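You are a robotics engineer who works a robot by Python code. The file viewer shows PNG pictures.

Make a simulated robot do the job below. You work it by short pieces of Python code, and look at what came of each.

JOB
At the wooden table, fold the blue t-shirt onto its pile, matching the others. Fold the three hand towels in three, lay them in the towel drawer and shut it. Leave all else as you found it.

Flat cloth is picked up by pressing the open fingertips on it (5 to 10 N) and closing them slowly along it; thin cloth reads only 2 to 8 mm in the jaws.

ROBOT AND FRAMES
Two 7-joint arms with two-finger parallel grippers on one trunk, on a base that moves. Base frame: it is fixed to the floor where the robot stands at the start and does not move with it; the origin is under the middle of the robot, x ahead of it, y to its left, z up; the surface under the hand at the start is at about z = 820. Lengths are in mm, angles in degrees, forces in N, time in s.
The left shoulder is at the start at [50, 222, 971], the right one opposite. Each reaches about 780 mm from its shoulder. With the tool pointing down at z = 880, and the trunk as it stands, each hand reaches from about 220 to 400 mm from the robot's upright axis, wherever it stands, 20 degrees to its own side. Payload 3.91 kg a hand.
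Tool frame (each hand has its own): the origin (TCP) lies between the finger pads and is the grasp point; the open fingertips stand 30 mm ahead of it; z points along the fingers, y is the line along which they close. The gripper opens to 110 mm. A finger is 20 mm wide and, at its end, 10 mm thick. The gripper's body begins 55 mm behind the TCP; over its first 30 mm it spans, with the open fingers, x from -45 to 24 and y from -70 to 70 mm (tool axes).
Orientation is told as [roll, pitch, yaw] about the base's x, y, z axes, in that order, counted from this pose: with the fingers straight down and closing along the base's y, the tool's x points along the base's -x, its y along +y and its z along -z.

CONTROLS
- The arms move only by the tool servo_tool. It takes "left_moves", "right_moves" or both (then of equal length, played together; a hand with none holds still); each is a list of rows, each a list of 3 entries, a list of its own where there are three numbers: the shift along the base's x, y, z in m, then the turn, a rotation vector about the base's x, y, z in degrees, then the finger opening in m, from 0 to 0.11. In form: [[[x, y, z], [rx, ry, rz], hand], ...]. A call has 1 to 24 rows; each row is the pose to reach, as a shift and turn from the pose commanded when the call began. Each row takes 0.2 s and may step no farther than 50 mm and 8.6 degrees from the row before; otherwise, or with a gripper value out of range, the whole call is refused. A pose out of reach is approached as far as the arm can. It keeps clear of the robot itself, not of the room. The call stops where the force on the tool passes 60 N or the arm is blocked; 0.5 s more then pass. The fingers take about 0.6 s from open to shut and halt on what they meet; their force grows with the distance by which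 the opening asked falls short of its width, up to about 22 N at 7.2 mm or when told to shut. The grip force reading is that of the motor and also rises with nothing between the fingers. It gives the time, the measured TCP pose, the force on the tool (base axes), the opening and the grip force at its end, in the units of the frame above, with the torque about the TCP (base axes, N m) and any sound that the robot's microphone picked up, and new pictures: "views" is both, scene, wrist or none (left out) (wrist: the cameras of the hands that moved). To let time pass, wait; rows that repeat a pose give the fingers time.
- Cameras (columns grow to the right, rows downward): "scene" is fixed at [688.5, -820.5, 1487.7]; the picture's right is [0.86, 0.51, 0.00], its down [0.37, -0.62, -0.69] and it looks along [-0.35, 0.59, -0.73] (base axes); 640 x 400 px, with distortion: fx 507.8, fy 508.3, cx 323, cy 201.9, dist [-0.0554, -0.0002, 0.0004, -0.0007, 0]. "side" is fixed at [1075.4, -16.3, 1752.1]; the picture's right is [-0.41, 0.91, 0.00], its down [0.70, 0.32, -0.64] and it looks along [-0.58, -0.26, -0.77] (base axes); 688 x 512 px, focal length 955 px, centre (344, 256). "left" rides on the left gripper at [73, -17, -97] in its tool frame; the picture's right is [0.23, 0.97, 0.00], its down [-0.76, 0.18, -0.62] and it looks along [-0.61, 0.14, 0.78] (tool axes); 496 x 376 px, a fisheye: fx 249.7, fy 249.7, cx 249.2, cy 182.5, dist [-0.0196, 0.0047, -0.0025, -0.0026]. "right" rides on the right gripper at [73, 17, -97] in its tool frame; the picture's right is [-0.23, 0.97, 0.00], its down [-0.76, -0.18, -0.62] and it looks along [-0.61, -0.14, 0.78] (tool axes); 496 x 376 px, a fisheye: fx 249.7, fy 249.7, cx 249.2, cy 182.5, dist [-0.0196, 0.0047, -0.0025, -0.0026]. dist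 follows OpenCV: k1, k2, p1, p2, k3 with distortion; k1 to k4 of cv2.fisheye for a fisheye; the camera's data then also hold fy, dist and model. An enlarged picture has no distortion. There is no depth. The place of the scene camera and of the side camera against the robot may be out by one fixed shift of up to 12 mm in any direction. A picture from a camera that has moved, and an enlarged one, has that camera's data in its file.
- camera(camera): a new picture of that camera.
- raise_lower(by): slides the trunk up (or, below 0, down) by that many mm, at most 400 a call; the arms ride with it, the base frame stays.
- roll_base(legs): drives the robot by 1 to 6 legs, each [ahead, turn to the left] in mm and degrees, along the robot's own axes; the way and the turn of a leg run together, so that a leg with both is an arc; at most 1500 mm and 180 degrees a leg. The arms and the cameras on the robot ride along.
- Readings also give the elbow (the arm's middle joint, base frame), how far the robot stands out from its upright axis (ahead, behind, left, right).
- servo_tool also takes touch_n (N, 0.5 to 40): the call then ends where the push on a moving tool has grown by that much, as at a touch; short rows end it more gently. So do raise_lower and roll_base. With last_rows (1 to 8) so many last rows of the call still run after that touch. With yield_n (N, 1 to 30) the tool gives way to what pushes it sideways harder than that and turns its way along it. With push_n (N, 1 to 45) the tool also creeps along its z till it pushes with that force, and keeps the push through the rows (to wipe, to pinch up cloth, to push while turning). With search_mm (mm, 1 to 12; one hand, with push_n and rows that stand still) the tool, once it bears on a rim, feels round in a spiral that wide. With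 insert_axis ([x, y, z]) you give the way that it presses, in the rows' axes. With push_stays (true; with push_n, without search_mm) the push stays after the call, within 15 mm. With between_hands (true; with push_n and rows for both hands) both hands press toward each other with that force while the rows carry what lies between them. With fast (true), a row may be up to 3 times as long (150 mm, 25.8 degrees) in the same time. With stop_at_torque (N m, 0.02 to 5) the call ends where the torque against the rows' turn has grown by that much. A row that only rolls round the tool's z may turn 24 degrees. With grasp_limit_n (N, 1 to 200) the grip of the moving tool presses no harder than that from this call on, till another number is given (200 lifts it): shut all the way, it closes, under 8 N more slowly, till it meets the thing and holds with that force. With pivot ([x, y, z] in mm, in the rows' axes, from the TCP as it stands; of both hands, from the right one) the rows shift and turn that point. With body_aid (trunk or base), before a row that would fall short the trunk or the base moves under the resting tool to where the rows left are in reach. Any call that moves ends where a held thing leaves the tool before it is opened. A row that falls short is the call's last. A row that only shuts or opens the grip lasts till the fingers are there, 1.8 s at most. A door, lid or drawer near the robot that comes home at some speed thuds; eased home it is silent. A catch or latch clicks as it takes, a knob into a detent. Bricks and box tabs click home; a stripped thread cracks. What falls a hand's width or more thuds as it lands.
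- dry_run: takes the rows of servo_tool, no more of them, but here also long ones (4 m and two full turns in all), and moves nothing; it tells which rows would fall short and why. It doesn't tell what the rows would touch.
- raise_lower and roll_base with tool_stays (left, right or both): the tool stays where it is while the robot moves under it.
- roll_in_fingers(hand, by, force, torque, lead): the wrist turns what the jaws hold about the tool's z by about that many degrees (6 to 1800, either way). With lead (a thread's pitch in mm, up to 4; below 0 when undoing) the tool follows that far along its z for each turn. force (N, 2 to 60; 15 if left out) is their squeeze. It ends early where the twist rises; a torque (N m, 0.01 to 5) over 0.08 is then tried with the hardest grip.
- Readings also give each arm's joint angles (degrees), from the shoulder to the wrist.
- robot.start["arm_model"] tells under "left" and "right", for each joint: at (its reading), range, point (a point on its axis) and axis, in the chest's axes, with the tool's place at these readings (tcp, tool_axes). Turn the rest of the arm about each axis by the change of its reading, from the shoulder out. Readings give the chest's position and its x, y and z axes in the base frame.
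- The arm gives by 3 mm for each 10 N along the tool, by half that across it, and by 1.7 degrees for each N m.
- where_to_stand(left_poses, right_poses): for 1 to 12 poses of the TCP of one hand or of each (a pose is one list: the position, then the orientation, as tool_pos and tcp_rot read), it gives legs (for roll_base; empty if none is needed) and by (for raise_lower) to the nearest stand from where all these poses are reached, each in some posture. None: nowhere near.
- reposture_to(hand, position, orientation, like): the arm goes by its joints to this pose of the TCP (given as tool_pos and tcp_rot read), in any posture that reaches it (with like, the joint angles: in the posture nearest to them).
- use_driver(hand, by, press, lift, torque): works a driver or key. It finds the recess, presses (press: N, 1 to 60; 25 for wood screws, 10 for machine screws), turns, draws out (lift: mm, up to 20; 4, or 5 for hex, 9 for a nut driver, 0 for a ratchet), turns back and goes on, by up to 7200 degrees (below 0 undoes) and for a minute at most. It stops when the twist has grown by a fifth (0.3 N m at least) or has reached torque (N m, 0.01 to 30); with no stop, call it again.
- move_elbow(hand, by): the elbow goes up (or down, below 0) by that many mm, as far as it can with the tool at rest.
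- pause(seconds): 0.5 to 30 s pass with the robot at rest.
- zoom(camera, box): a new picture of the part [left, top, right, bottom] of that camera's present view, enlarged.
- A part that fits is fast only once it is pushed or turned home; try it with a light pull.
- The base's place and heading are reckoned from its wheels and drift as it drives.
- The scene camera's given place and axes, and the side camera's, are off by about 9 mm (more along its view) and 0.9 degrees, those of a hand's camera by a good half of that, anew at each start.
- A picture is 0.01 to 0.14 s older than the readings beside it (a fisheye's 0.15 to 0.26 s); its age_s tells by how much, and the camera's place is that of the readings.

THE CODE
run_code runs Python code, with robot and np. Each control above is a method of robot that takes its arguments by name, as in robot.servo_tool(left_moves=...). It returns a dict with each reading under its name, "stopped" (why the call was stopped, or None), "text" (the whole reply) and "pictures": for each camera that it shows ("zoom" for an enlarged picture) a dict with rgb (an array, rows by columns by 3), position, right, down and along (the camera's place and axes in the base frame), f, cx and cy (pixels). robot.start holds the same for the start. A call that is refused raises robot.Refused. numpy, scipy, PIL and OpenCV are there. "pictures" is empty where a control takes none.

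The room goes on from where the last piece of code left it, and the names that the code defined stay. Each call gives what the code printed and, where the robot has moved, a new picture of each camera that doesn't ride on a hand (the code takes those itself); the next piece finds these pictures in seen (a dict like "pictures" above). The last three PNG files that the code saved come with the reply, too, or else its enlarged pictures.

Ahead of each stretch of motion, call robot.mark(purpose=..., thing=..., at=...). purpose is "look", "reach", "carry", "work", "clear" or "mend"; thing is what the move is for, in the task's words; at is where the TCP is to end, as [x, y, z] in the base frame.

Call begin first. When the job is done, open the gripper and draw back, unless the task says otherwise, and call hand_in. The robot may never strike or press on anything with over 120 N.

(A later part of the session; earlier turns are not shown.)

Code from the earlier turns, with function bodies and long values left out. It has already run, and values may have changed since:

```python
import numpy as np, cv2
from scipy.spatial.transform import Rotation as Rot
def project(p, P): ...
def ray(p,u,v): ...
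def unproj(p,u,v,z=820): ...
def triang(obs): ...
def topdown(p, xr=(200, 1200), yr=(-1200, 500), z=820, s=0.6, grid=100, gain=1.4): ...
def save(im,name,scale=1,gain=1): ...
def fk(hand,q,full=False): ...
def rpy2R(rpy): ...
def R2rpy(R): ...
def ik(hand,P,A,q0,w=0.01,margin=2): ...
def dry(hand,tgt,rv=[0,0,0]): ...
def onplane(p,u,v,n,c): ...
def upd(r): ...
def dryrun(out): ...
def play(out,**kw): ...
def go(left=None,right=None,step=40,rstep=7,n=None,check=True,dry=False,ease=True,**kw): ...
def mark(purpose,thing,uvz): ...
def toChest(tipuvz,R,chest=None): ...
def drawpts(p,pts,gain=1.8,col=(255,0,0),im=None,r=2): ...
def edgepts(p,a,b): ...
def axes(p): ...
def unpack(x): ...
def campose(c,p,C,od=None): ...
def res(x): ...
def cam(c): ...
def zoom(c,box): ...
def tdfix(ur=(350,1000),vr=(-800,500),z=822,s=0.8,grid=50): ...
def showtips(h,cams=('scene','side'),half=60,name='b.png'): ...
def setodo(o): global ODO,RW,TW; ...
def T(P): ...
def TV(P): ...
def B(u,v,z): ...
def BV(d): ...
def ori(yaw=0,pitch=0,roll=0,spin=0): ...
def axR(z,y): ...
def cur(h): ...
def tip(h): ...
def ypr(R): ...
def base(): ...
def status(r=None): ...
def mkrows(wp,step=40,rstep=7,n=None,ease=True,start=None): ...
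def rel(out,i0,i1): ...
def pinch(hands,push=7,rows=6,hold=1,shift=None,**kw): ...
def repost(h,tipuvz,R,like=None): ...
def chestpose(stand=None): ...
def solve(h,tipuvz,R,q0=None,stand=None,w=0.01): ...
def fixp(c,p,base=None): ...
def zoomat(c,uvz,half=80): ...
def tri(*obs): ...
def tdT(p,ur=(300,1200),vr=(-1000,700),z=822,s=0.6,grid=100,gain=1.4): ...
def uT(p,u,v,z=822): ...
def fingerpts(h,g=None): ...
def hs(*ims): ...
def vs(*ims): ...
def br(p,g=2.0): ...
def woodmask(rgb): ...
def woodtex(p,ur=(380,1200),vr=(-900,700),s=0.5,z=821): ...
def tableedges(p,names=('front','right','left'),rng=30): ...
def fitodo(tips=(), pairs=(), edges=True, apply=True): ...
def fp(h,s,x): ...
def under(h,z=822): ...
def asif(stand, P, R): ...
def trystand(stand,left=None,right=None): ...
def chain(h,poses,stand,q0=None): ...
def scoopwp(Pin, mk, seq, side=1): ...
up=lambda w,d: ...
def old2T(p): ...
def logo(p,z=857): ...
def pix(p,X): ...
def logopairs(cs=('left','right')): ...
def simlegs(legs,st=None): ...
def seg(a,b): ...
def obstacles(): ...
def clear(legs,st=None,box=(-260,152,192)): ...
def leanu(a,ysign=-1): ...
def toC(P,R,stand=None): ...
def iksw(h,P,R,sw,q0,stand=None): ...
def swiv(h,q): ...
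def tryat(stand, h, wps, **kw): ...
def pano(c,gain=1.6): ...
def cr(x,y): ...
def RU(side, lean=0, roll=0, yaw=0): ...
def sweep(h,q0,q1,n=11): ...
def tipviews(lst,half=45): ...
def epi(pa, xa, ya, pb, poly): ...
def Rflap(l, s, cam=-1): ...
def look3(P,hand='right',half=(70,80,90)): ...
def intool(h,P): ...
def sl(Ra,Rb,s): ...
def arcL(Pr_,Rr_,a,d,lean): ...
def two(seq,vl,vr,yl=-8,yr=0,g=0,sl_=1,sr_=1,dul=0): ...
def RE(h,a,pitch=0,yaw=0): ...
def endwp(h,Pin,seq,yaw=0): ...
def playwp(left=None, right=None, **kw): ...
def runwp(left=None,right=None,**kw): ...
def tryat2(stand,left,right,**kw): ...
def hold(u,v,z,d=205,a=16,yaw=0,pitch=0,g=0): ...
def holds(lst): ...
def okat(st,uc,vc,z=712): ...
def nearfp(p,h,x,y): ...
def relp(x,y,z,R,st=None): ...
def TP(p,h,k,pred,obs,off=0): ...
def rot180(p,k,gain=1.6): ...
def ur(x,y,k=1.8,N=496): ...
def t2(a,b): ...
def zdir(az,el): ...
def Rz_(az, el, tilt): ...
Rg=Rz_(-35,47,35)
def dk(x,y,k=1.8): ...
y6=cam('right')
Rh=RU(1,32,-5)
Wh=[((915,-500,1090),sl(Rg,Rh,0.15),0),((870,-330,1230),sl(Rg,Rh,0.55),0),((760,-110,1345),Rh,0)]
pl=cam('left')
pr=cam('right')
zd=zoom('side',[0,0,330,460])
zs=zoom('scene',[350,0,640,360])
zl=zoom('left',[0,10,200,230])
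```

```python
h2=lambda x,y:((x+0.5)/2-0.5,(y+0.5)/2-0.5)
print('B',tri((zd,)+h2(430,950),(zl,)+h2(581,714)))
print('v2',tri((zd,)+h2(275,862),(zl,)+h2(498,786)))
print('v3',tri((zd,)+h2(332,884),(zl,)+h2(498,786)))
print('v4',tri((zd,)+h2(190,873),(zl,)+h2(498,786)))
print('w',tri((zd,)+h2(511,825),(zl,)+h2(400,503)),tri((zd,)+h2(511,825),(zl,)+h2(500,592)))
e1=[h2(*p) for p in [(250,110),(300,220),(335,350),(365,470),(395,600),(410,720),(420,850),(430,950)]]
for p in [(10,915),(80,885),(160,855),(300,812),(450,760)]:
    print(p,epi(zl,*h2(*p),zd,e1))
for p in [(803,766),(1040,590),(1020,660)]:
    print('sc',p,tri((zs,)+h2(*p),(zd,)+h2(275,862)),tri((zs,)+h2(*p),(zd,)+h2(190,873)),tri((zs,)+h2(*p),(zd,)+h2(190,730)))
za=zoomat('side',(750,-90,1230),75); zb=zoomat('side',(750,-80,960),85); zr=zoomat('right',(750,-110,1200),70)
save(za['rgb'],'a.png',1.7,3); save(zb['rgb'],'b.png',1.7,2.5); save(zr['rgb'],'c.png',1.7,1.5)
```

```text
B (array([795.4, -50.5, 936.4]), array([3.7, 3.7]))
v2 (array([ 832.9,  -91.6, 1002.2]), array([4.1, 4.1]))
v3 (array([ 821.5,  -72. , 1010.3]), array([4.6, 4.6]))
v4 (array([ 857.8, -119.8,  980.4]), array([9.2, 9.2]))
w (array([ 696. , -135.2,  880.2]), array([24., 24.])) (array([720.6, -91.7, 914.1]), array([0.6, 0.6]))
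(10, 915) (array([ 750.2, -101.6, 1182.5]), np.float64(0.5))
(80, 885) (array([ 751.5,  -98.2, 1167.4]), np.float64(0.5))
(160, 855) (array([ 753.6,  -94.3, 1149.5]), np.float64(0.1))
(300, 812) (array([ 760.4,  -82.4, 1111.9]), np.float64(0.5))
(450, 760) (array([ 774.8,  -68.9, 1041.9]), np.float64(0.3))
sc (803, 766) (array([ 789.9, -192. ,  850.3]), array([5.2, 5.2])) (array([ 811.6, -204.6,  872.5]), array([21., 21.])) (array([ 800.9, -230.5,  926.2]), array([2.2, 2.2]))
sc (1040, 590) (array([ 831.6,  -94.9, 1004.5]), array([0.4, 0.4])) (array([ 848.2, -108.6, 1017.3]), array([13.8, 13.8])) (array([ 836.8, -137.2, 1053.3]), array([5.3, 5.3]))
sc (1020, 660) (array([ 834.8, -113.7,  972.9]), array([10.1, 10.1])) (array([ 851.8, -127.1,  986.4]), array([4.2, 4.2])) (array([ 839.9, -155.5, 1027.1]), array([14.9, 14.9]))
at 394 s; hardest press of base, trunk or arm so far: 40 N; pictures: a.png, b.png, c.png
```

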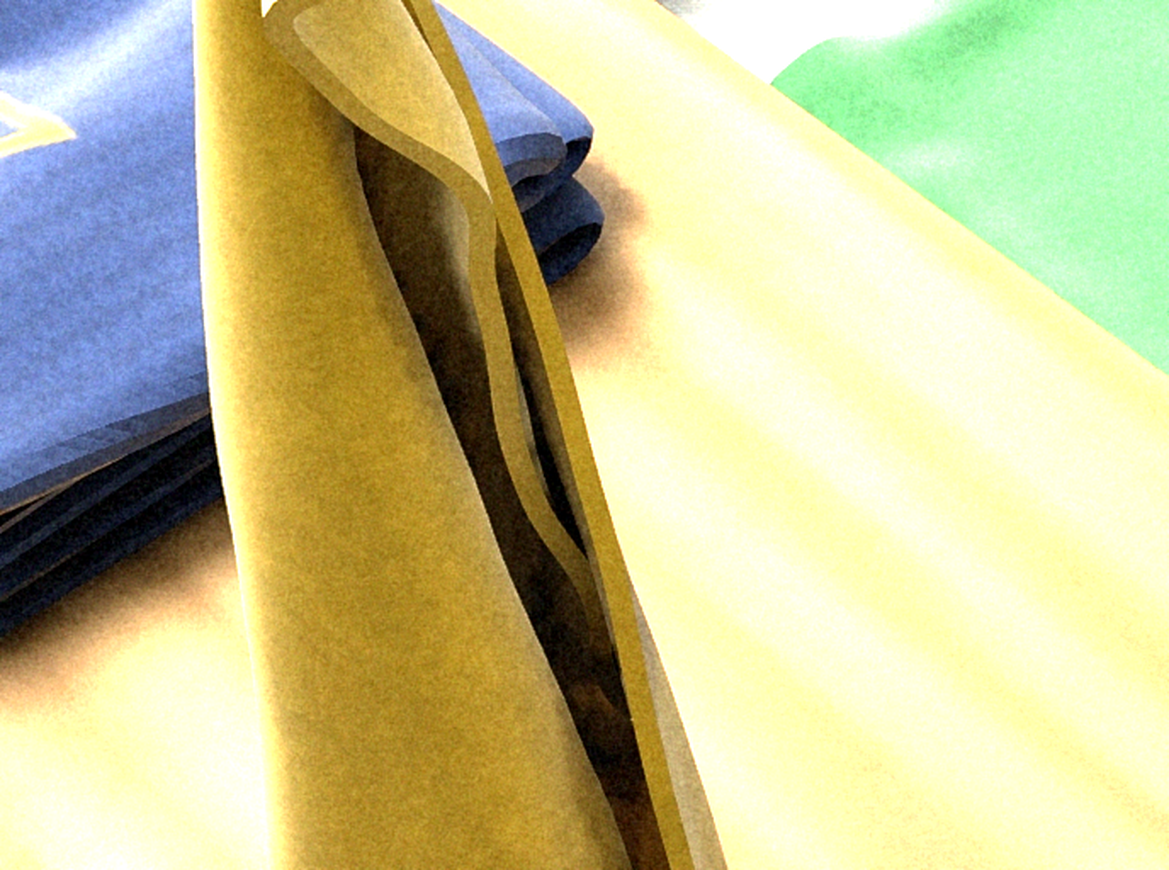

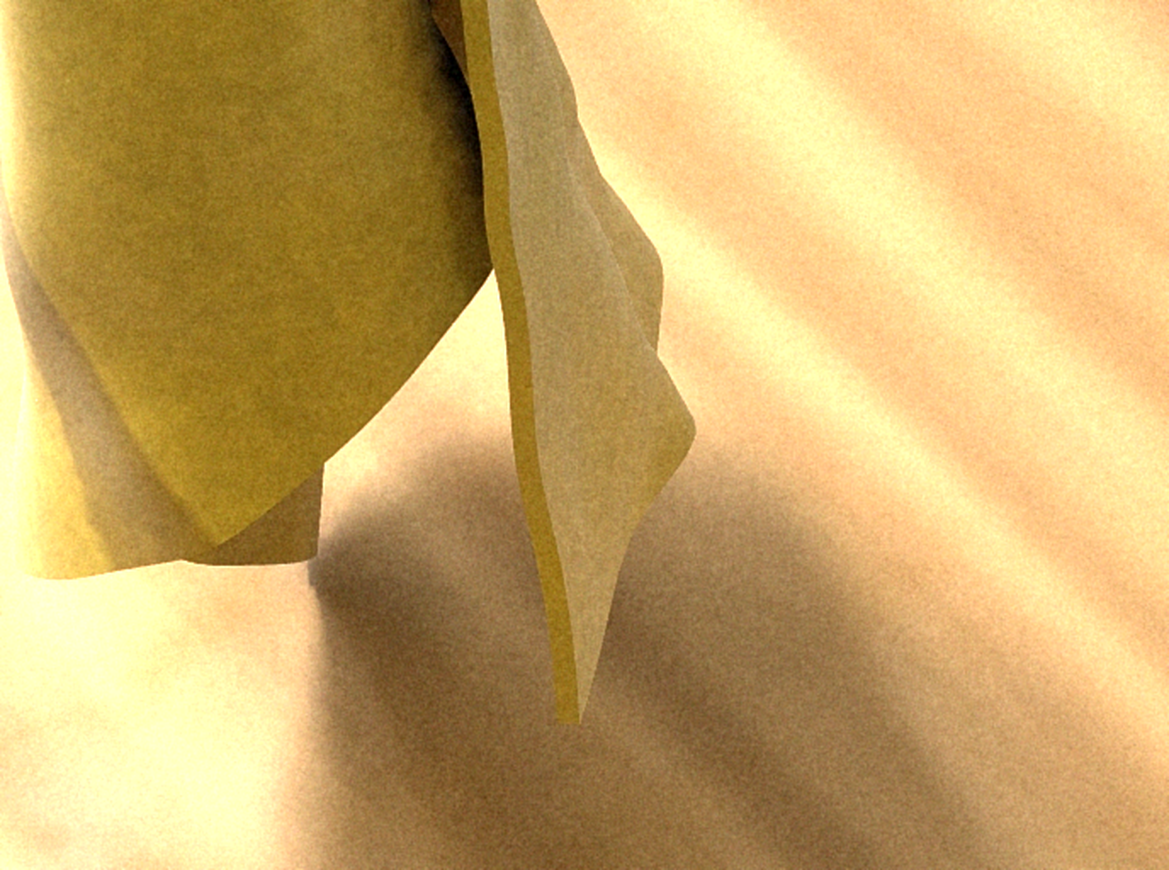

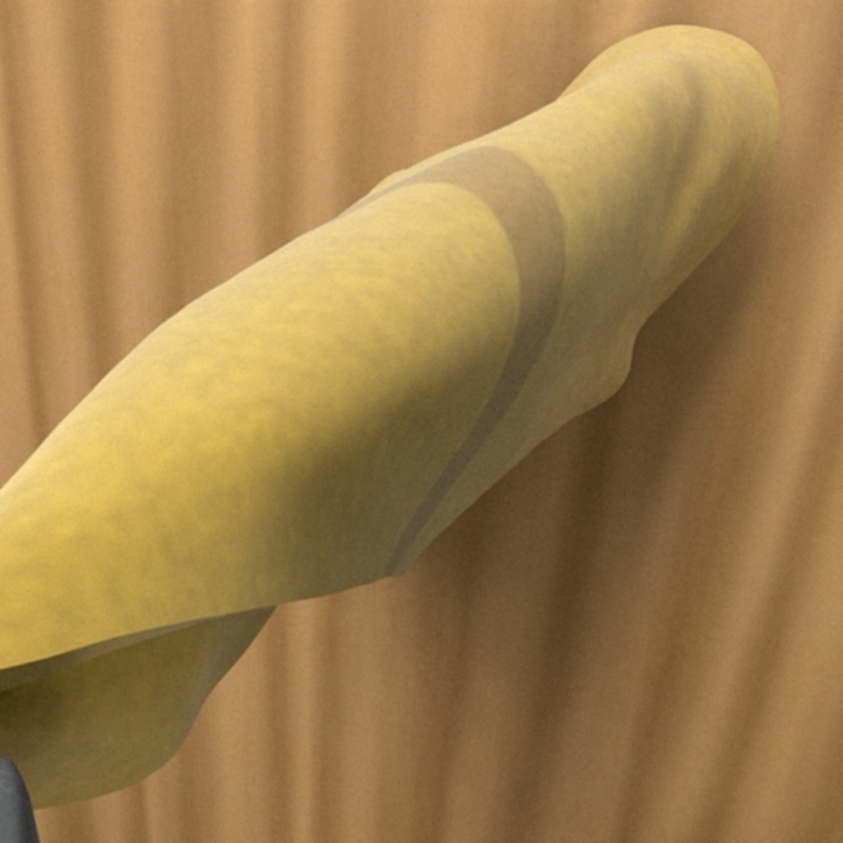

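```python
Rh2=Rot.from_euler('z',72,degrees=True).as_matrix()@Rh
print(solve('right',(760,-110,1345),Rh2))
l=zdir(-60,12); Rl=Rflap(l,(0,0,1),cam=1); Pl=np.array([750,-105,1065])-150*l
print(Pl,solve('left',Pl,Rl),solve('left',Pl+150*l,Rl))
print(np.degrees(Rot.from_matrix(Rl@cur('left')[1].T).magnitude()))
go(left=[(Pl,Rl,30)],right=[((760,-110,1345),Rh2,0)],rstep=8,dry=True)
```

```text
(array([ 117.4,   28.8,  -65.4,   68.2,  110.5, -101.2, -110. ]), np.float64(0.0), np.float64(0.0), array([ 559.4, -362.2, 1331.7]))
[ 676.6   22.1 1096.2] (array([ 12.2,  23.1, -11. , 137.3,  63. , -63.7, 164.3]), np.float64(0.0), np.float64(0.0), array([403.3, 323.4, 935.4])) (array([ 25.2,   6.6, -31.4, 113.8,  44.5, -54.5, 164.2]), np.float64(0.0), np.float64(0.0), array([467.5, 233.8, 938.9]))
137.6957609948168
19 rows: every row is in reach
at 394 s; hardest press of base, trunk or arm so far: 40 N; pictures: scene, side
```

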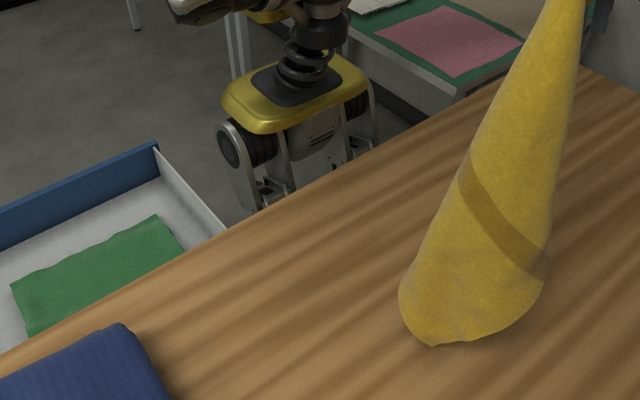

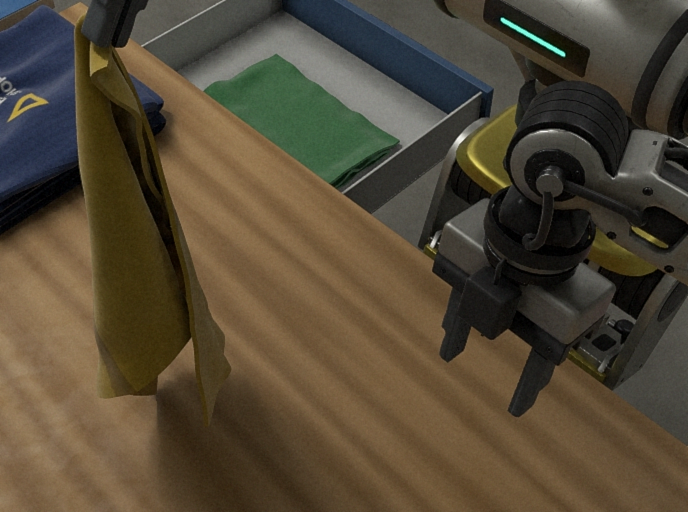

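```python
q1=solve('left',Pl+150*l,Rl)[0]
print(solve('left',(800,130,1312),RU(1,32,0,-6)))
q=q1
for s in np.linspace(0,1,6):
    P=(1-s)*(Pl+150*l)+s*np.array([800,130,1312]); o=solve('left',P,sl(Rl,RU(1,32,0,-6),s),q0=q); q=o[0]; print(o)
print(Rl.round(2)); print(RU(1,32).round(2))
```

```text
(array([ 121.5,   30.8,  -77.1,   81. ,   89.7, -100.1,  135.4]), np.float64(0.0), np.float64(0.0), array([ 550.2,  345.1, 1342.8]))
(array([ 25.2,   6.6, -31.4, 113.8,  44.5, -54.5, 164.2]), np.float64(0.0), np.float64(0.0), array([467.5, 233.8, 938.9]))
(array([ 41.6,  12.3, -29.3, 116.1,  49.5, -75. , 167.7]), np.float64(0.0), np.float64(0.0), array([532.9, 263.7, 992.6]))
(array([ 58.4,  16. , -28.6, 111.8,  57.4, -92.1, 164.9]), np.float64(0.0), np.float64(0.0), array([ 580.9,  282.2, 1063.9]))
(array([  74. ,   17.8,  -30.2,  103.1,   62.7, -105.8,  157.2]), np.float64(0.0), np.float64(0.0), array([ 605.8,  291.1, 1138. ]))
(array([  90.1,   21.3,  -38.2,   92.2,   67.5, -113. ,  146.6]), np.float64(0.0), np.float64(0.0), array([ 607.5,  306.3, 1216.3]))
(array([ 108.3,   25.7,  -55.6,   81. ,   74.1, -113. ,  133.5]), np.float64(0.0), np.float64(0.0), array([ 583.7,  323.5, 1297.5]))
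[[ 0.1 -0.9  0.5]
 [-0.2 -0.5 -0.8]
 [ 1.   0.  -0.2]]
[[ 0.  -0.8  0.5]
 [-1.   0.   0. ]
 [ 0.  -0.5 -0.8]]
at 394 s; hardest press of base, trunk or arm so far: 40 N; pictures: none, as the robot has not moved
```

```python
l=zdir(-62,15); Rl=Rflap(l,(0,0,1),cam=1); Pl=np.array([750,-105,1060])-160*l
mark('reach','yellow hand towel',(750,-105,1060))
go(left=[(Pl,Rl,30)],right=[((760,-110,1345),Rh2,0)],rstep=7.5); status()
```

```text
left tip [ 676.8   32.  1101.9] ypr [118.   74.7  -0.1] F [-3.2  0.7  0.8] open 30.0 gf 0.0 q [ 15   2   1 136  61 -90 155] elb [420. 223. 918.]
right tip [ 759.9 -109.7 1345.6] ypr [162.2   5.  -32.1] F [-0.5  0.6  0.6] open 3.5 gf 3.5 q [ 118   29  -67   68  112 -100 -110] elb [ 557. -364. 1334.]
t 400.6 base [276.7 -10.7  -0.1] chest z 1200.4
at 401 s; hardest press of base, trunk or arm so far: 40 N; pictures: scene, side
```

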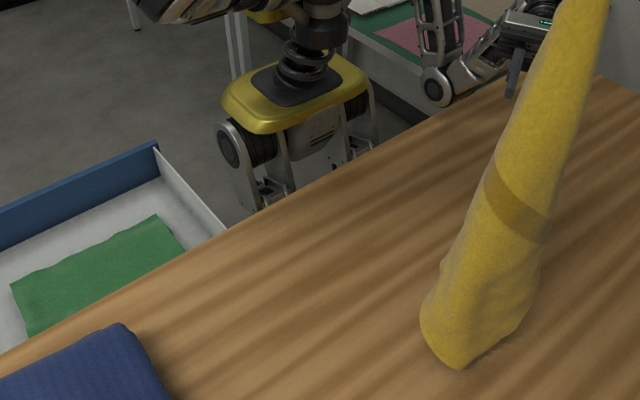

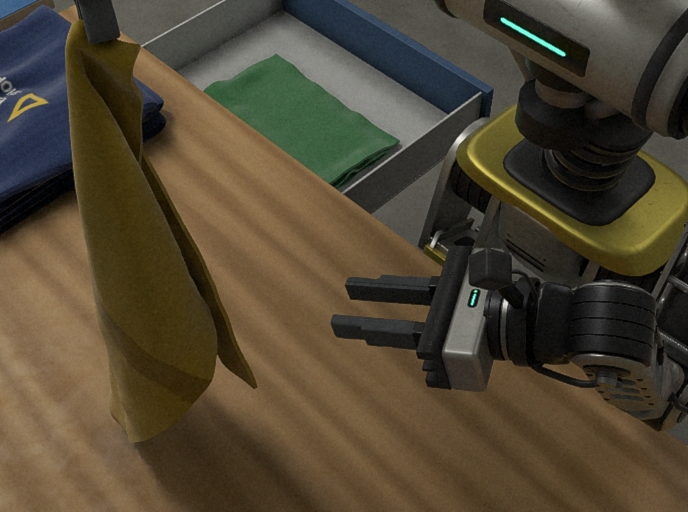

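```python
pl=cam('left'); zl=zoomat('left',(755,-105,1060),90); zd=zoomat('side',(760,-100,1080),170)
save(pl['rgb'],'a.png',2,2.2); save(zl['rgb'],'b.png',2,3); save(zd['rgb'],'c.png',1.8,2.2)
```

```text
at 402 s; hardest press of base, trunk or arm so far: 40 N; pictures: a.png, b.png, c.png
```

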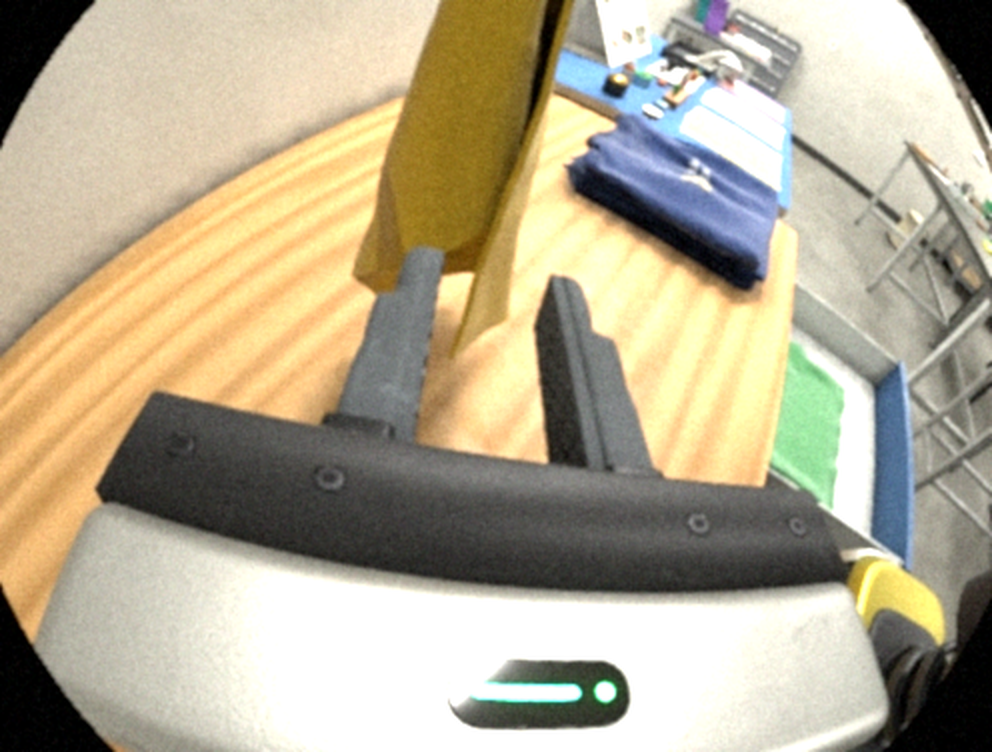

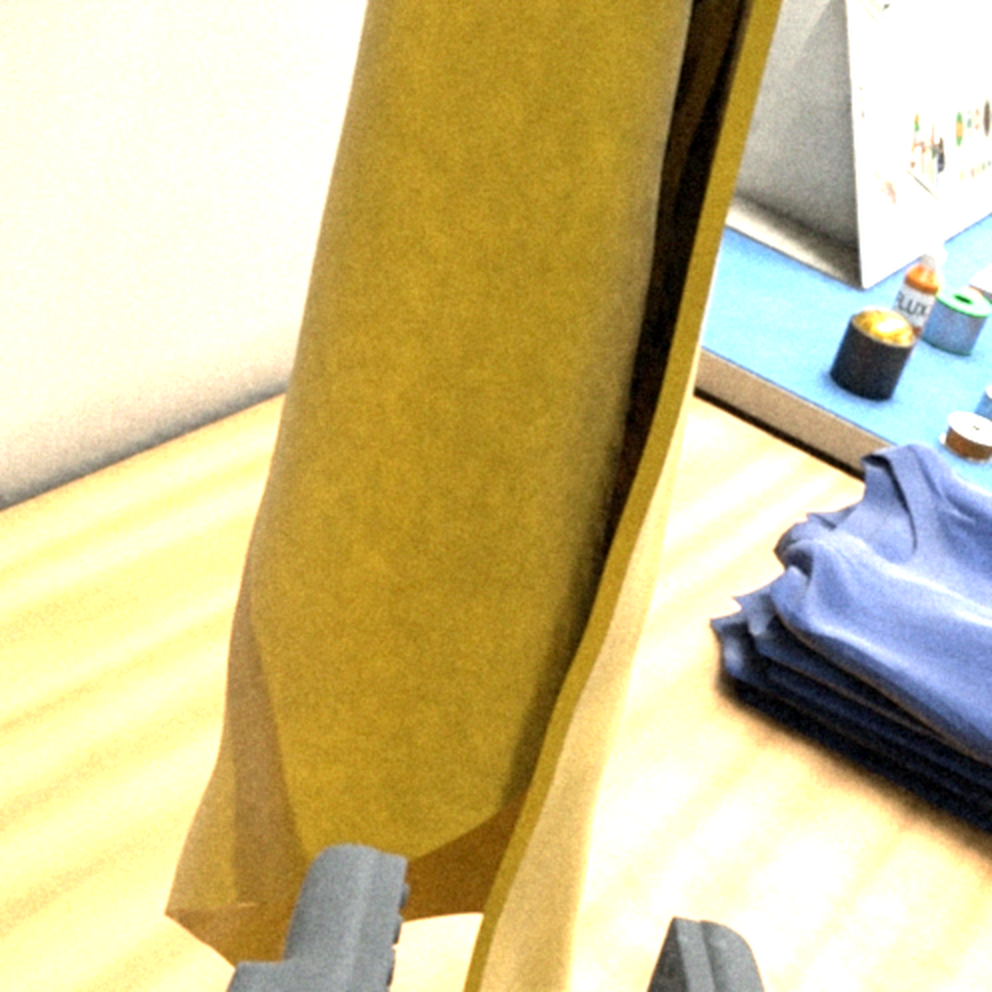

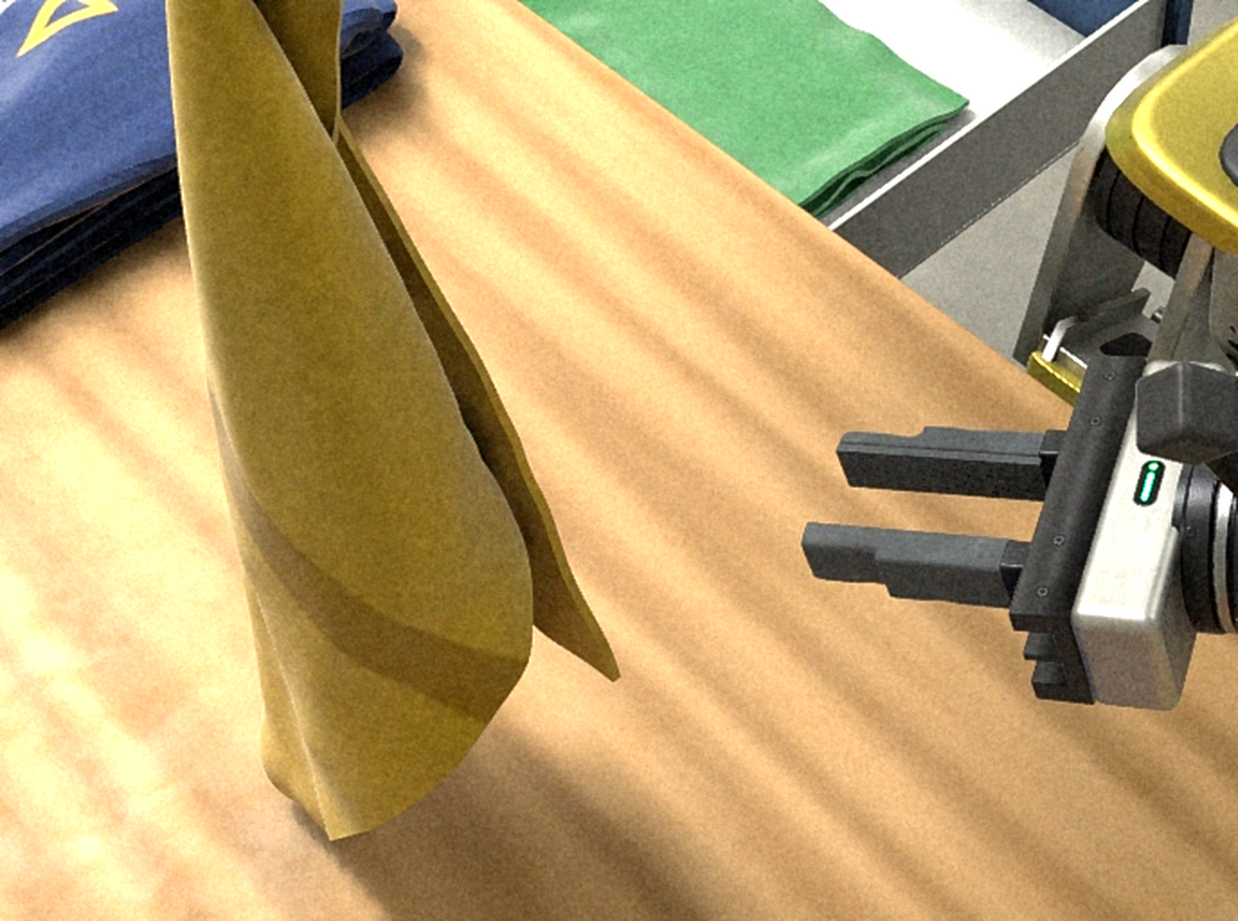

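```python
zd=zoomat('side',(750,-90,1270),65); zl=zoom('left',[200,0,330,90]); zr=zoomat('right',(750,-90,1290),80)
save(zd['rgb'],'a.png',1.7,3); save(zl['rgb'],'b.png',2,3.5); save(zr['rgb'],'c.png',1.7,1.5)
```

```text
at 402 s; hardest press of base, trunk or arm so far: 40 N; pictures: a.png, b.png, c.png
```

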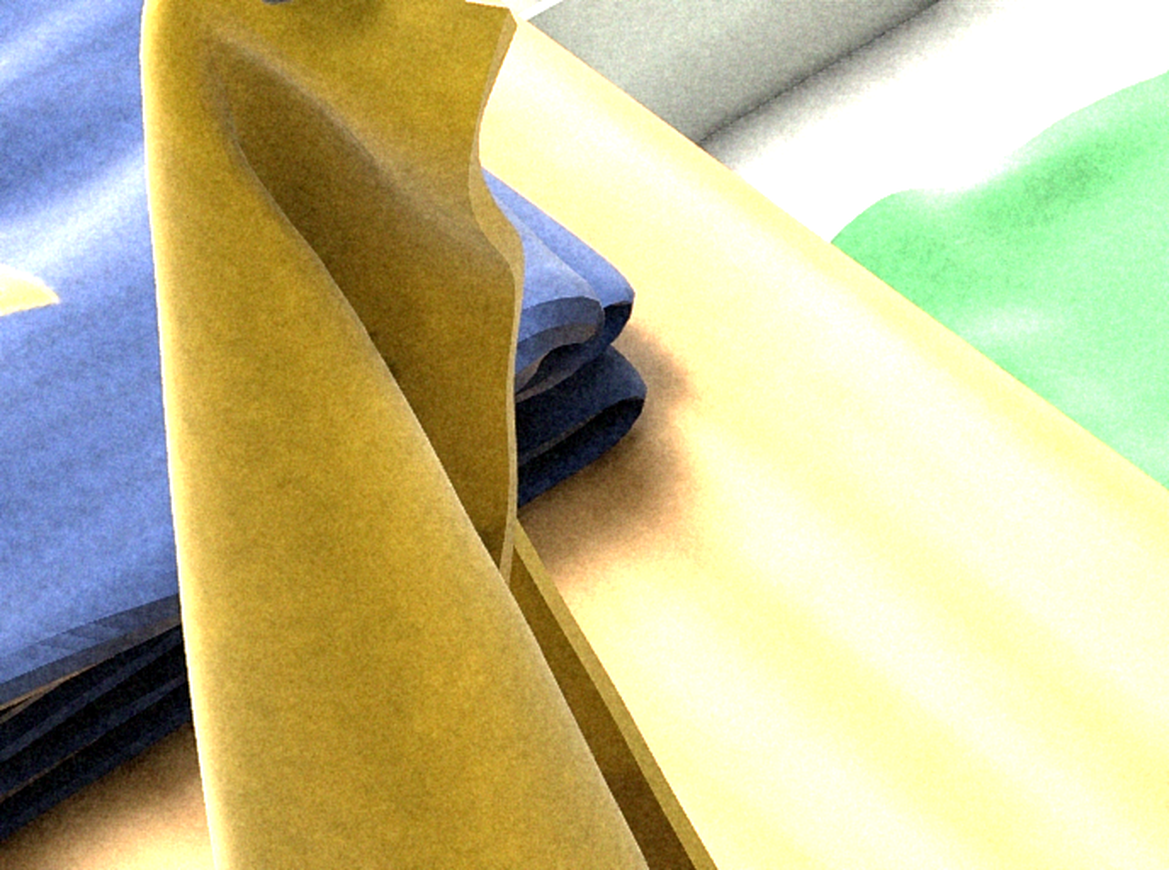

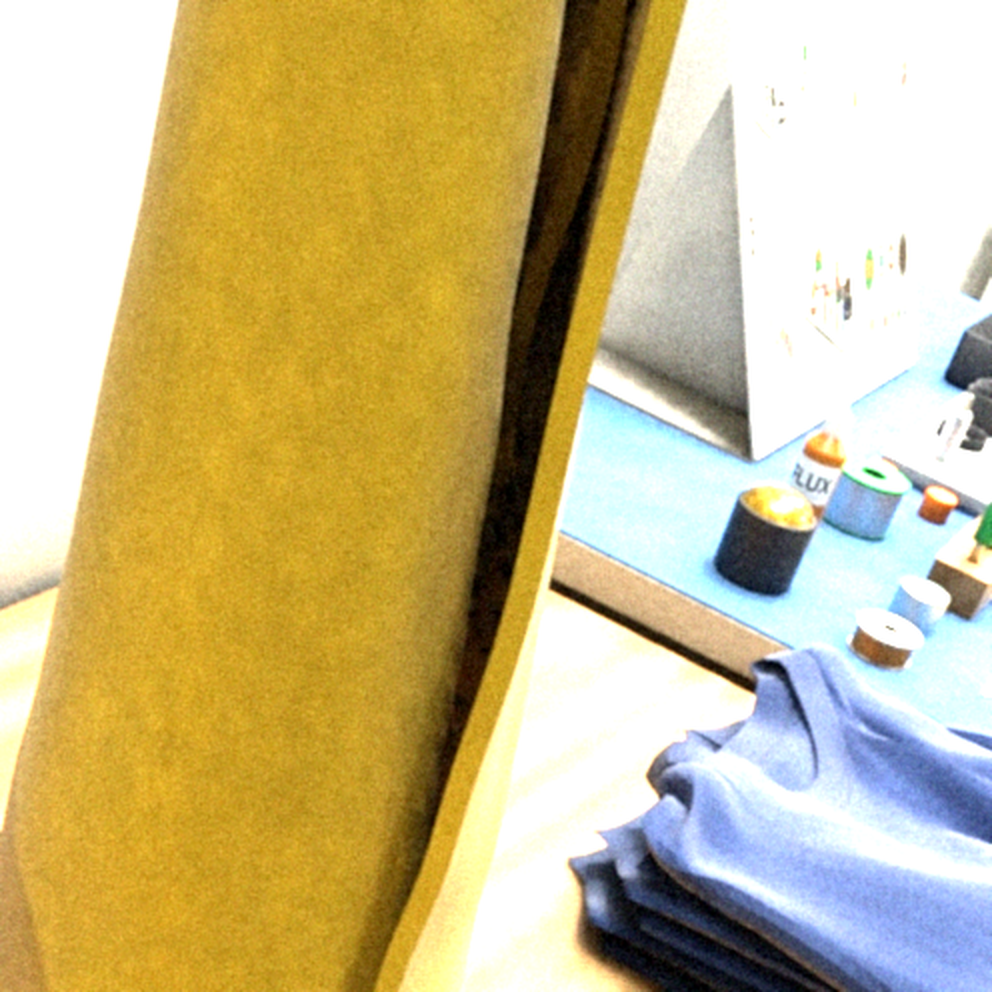

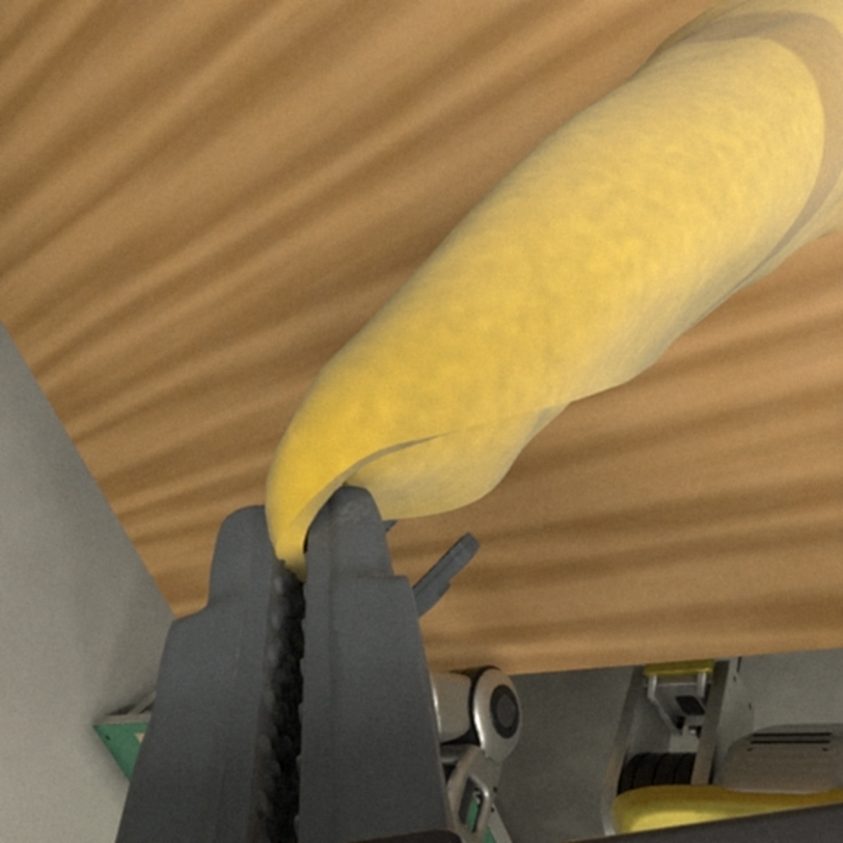

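```python
k17=lambda x,y:((x+0.5)/1.7-0.5,(y+0.5)/1.7-0.5)
for p in [(512,20),(478,160),(518,260),(513,400),(510,570)]:
    print(p,[np.round(onplane(zd,*k17(*p),(1,0,0),c)) for c in (720,735,750)])
l=zdir(-55,12); Rl=Rflap(l,(0,0,1),cam=1); Pl=np.array([735,-95,1250])-75*l
print(solve('left',Pl,Rl))
go(left=[(Pl,Rl,26)],dry=True)
```

```text
(512, 20) [array([ 720., -139., 1301.]), array([ 735., -113., 1325.]), array([ 750.,  -86., 1348.])]
(478, 160) [array([ 720., -158., 1263.]), array([ 735., -131., 1289.]), array([ 750., -103., 1314.])]
(518, 260) [array([ 720., -152., 1247.]), array([ 735., -125., 1273.]), array([ 750.,  -98., 1299.])]
(513, 400) [array([ 720., -164., 1209.]), array([ 735., -136., 1237.]), array([ 750., -109., 1265.])]
(510, 570) [array([ 720., -178., 1160.]), array([ 735., -150., 1190.]), array([ 750., -122., 1221.])]
(array([  46.2,  -21. ,   -5.1,  131.2,   33.9, -107.7,  170. ]), np.float64(6.8), np.float64(1.3), array([ 538.9,  101.4, 1022.7]))
6 rows: left hand would fall short: row 6 (row 6: the arm would meet the robot's body; short by 9.0 mm and 0.0 degrees; another posture of the arm reaches the last pose; with body_aid the robot looks for a place from which the rows are in reach)
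at 402 s; hardest press of base, trunk or arm so far: 40 N; pictures: scene, side
```

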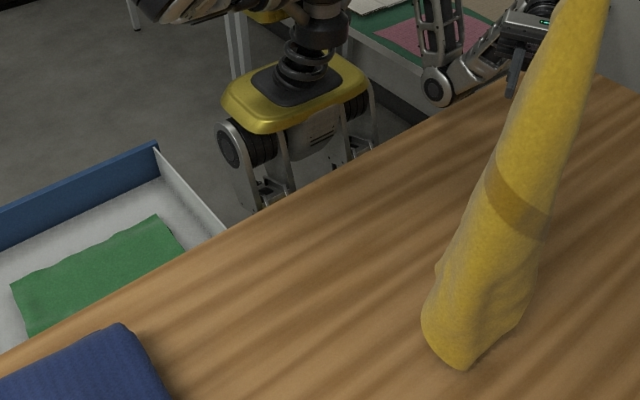

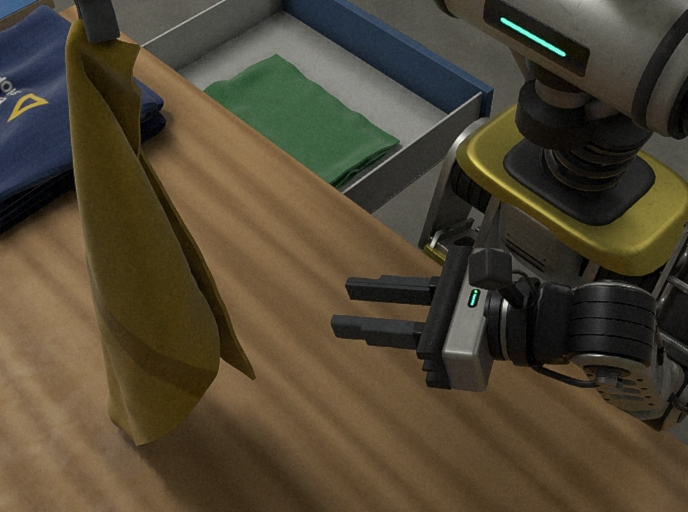

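```python
for G in [(830,-130,1335),(850,-110,1335)]:
  G=np.array(G,float)
  print(G,solve('right',G,Rh2))
  for az,el in [(-50,15),(-50,25),(-40,15)]:
    l=zdir(az,el); Rl=Rflap(l,(0,0,1),cam=1)
    E=G+[-17,-8,-90]
    print(az,el)
    go(left=[(E-85*l,Rl,26),(E+30*l,Rl,14),(E+45*l-[0,0,185],Rl,14)],right=[(G,Rh2,0)]*3,dry=True)
```

```text
[ 830. -130. 1335.] (array([ 117.7,   21.1,  -69.9,   45.3,  107.4, -101.5, -126.8]), np.float64(0.0), np.float64(0.0), array([ 572.7, -324.3, 1338.8]))
-50 15
16 rows: left hand would fall short: row 7, 8, 9, 10 (row 7: the arm would meet the robot's body; short by 14.0 mm and 1.0 degrees; another posture of the arm reaches the last pose; with body_aid the robot looks for a place from which the rows are in reach)
-50 25
18 rows: left hand would fall short: row 7, 8, 9, 10, 11, 12, 13 (row 7: the arm would meet the robot's body; short by 23.0 mm and 2.0 degrees; another posture of the arm reaches the last pose; with body_aid the robot looks for a place from which the rows are in reach)
-40 15
16 rows: left hand would fall short: row 5, 6, 7, 8, 9, 10, 11, 12, 13, 14 (row 5: the arm would meet the robot's body; short by 29.0 mm and 3.0 degrees; another posture of the arm reaches the last pose; with body_aid the robot looks for a place from which the rows are in reach)
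[ 850. -110. 1335.] (array([ 118.9,   13.5,  -71.2,   33.2,  106.2, -101.1, -131.8]), np.float64(0.0), np.float64(0.0), array([ 578.3, -286.1, 1347.9]))
-50 15
16 rows: every row is in reach
-50 25
18 rows: every row is in reach
-40 15
16 rows: left hand would fall short: row 5, 6, 7, 8, 9, 10, 11, 12, 13 (row 5: the arm would meet the robot's body; short by 5.0 mm and 1.0 degrees; another posture of the arm reaches the last pose; with body_aid the robot looks for a place from which the rows are in reach)
at 402 s; hardest press of base, trunk or arm so far: 40 N; pictures: scene, side
```

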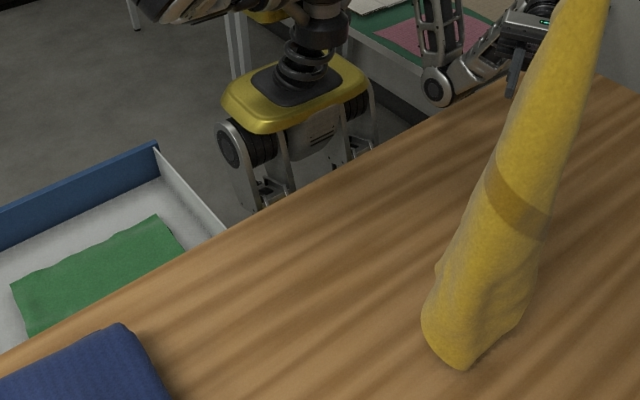

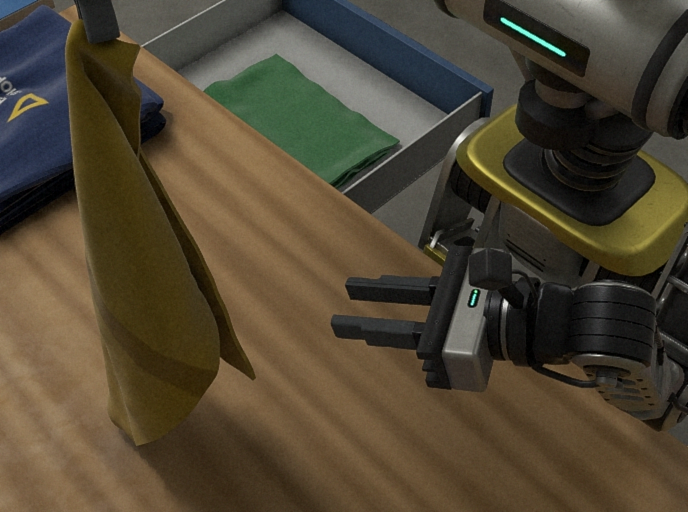

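```python
pd=cam('side')
for G in [(830,-50,1335),(815,-30,1340),(840,-70,1335)]:
  G=np.array(G,float)
  print(G,solve('right',G,Rh2),np.round(project(pd,G)),np.round(project(pd,G-[0,0,290])))
  for az,el in [(-50,15),(-42,15)]:
    l=zdir(az,el); Rl=Rflap(l,(0,0,1),cam=1)
    E=G+[-17,-8,-90]
    go(left=[(E-85*l,Rl,26),(E+30*l,Rl,14),(E+45*l-[0,0,185],Rl,14)],right=[(G,Rh2,0)]*3,dry=True)
```

```text
[ 830.  -50. 1335.] (array([ 118.5,   11.3,  -70.7,   41.8,  106.9,  -97.5, -121.7]), np.float64(0.0), np.float64(0.0), array([ 580.8, -274.6, 1347.2])) [ 74. 148.   1.] [148. 393.   1.]
16 rows: every row is in reach
16 rows: every row is in reach
[ 815.  -30. 1340.] (array([ 119.1,   10.8,  -70.4,   45.6,  107.3,  -96.8, -117.3]), np.float64(0.0), np.float64(0.0), array([ 579.5, -272.1, 1350.1])) [111. 146.   1.] [176. 394.   1.]
16 rows: every row is in reach
16 rows: every row is in reach
[ 840.  -70. 1335.] (array([ 118.6,   11.5,  -71. ,   37.7,  106.6,  -98.7, -125.8]), np.float64(0.0), np.float64(0.0), array([ 580.3, -275.9, 1347.7])) [ 42. 140.   1.] [125. 386.   1.]
16 rows: every row is in reach
16 rows: every row is in reach
at 402 s; hardest press of base, trunk or arm so far: 40 N; pictures: scene, side
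```

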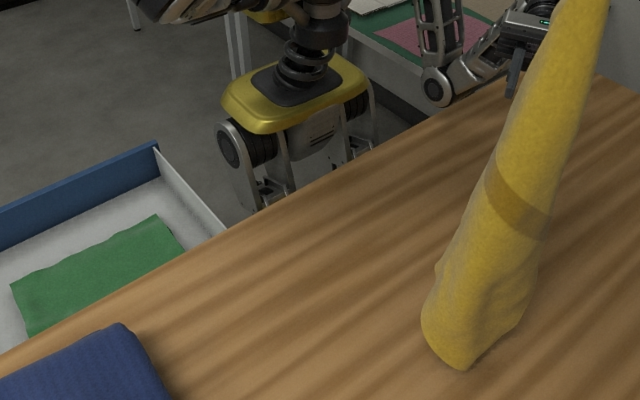

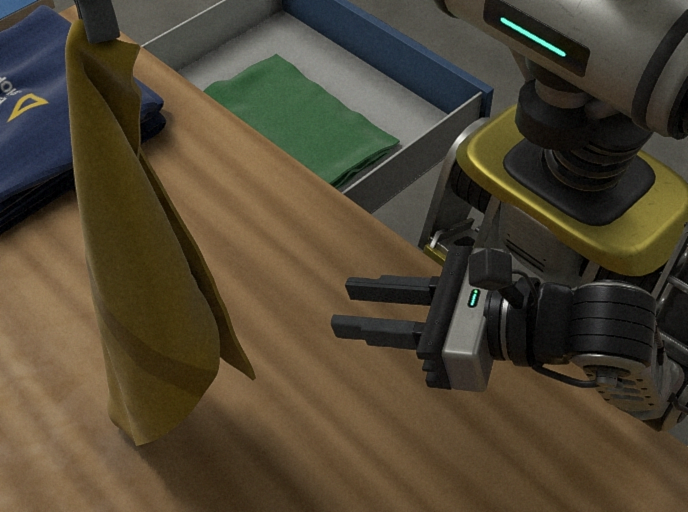

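```python
G=np.array([825,-45,1335.]); l=zdir(-50,15); Rl=Rflap(l,(0,0,1),cam=1); E=G+[-17,-8,-85]
mark('reach','yellow hand towel',E)
go(left=[(E-75*l,Rl,26)],right=[(G,Rh2,0)],n=10); status()
```

```text
left tip [ 762.     2.5 1269.6] ypr [129.9  75.1  -0.2] F [-2.2  0.5  0.8] open 27.3 gf 0.1 q [  54  -11   -3  120   38 -103  173] elb [ 572.  153. 1043.]
right tip [ 824.8  -45.2 1335.2] ypr [162.1   5.  -32.2] F [-0.6  0.6 -0.7] open 3.5 gf 3.8 q [ 119   12  -71   44  108  -97 -120] elb [ 580. -278. 1347.]
t 404.9 base [276.7 -10.7  -0.1] chest z 1200.4
at 405 s; hardest press of base, trunk or arm so far: 40 N; pictures: scene, side
```

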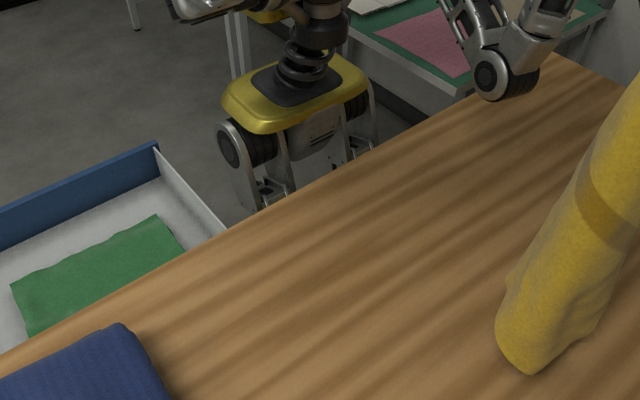

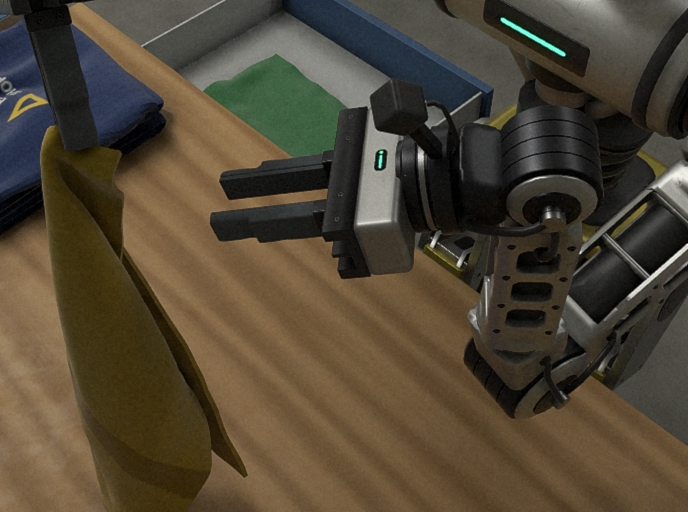

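```python
pl=cam('left'); zl=zoomat('left',E-[0,0,30],110); zd=zoomat('side',E,100)
save(pl['rgb'],'a.png',2,2.2); save(zl['rgb'],'b.png',2,3); save(zd['rgb'],'c.png',1.7,2.6)
```

```text
at 408 s; hardest press of base, trunk or arm so far: 40 N; pictures: a.png, b.png, c.png
```

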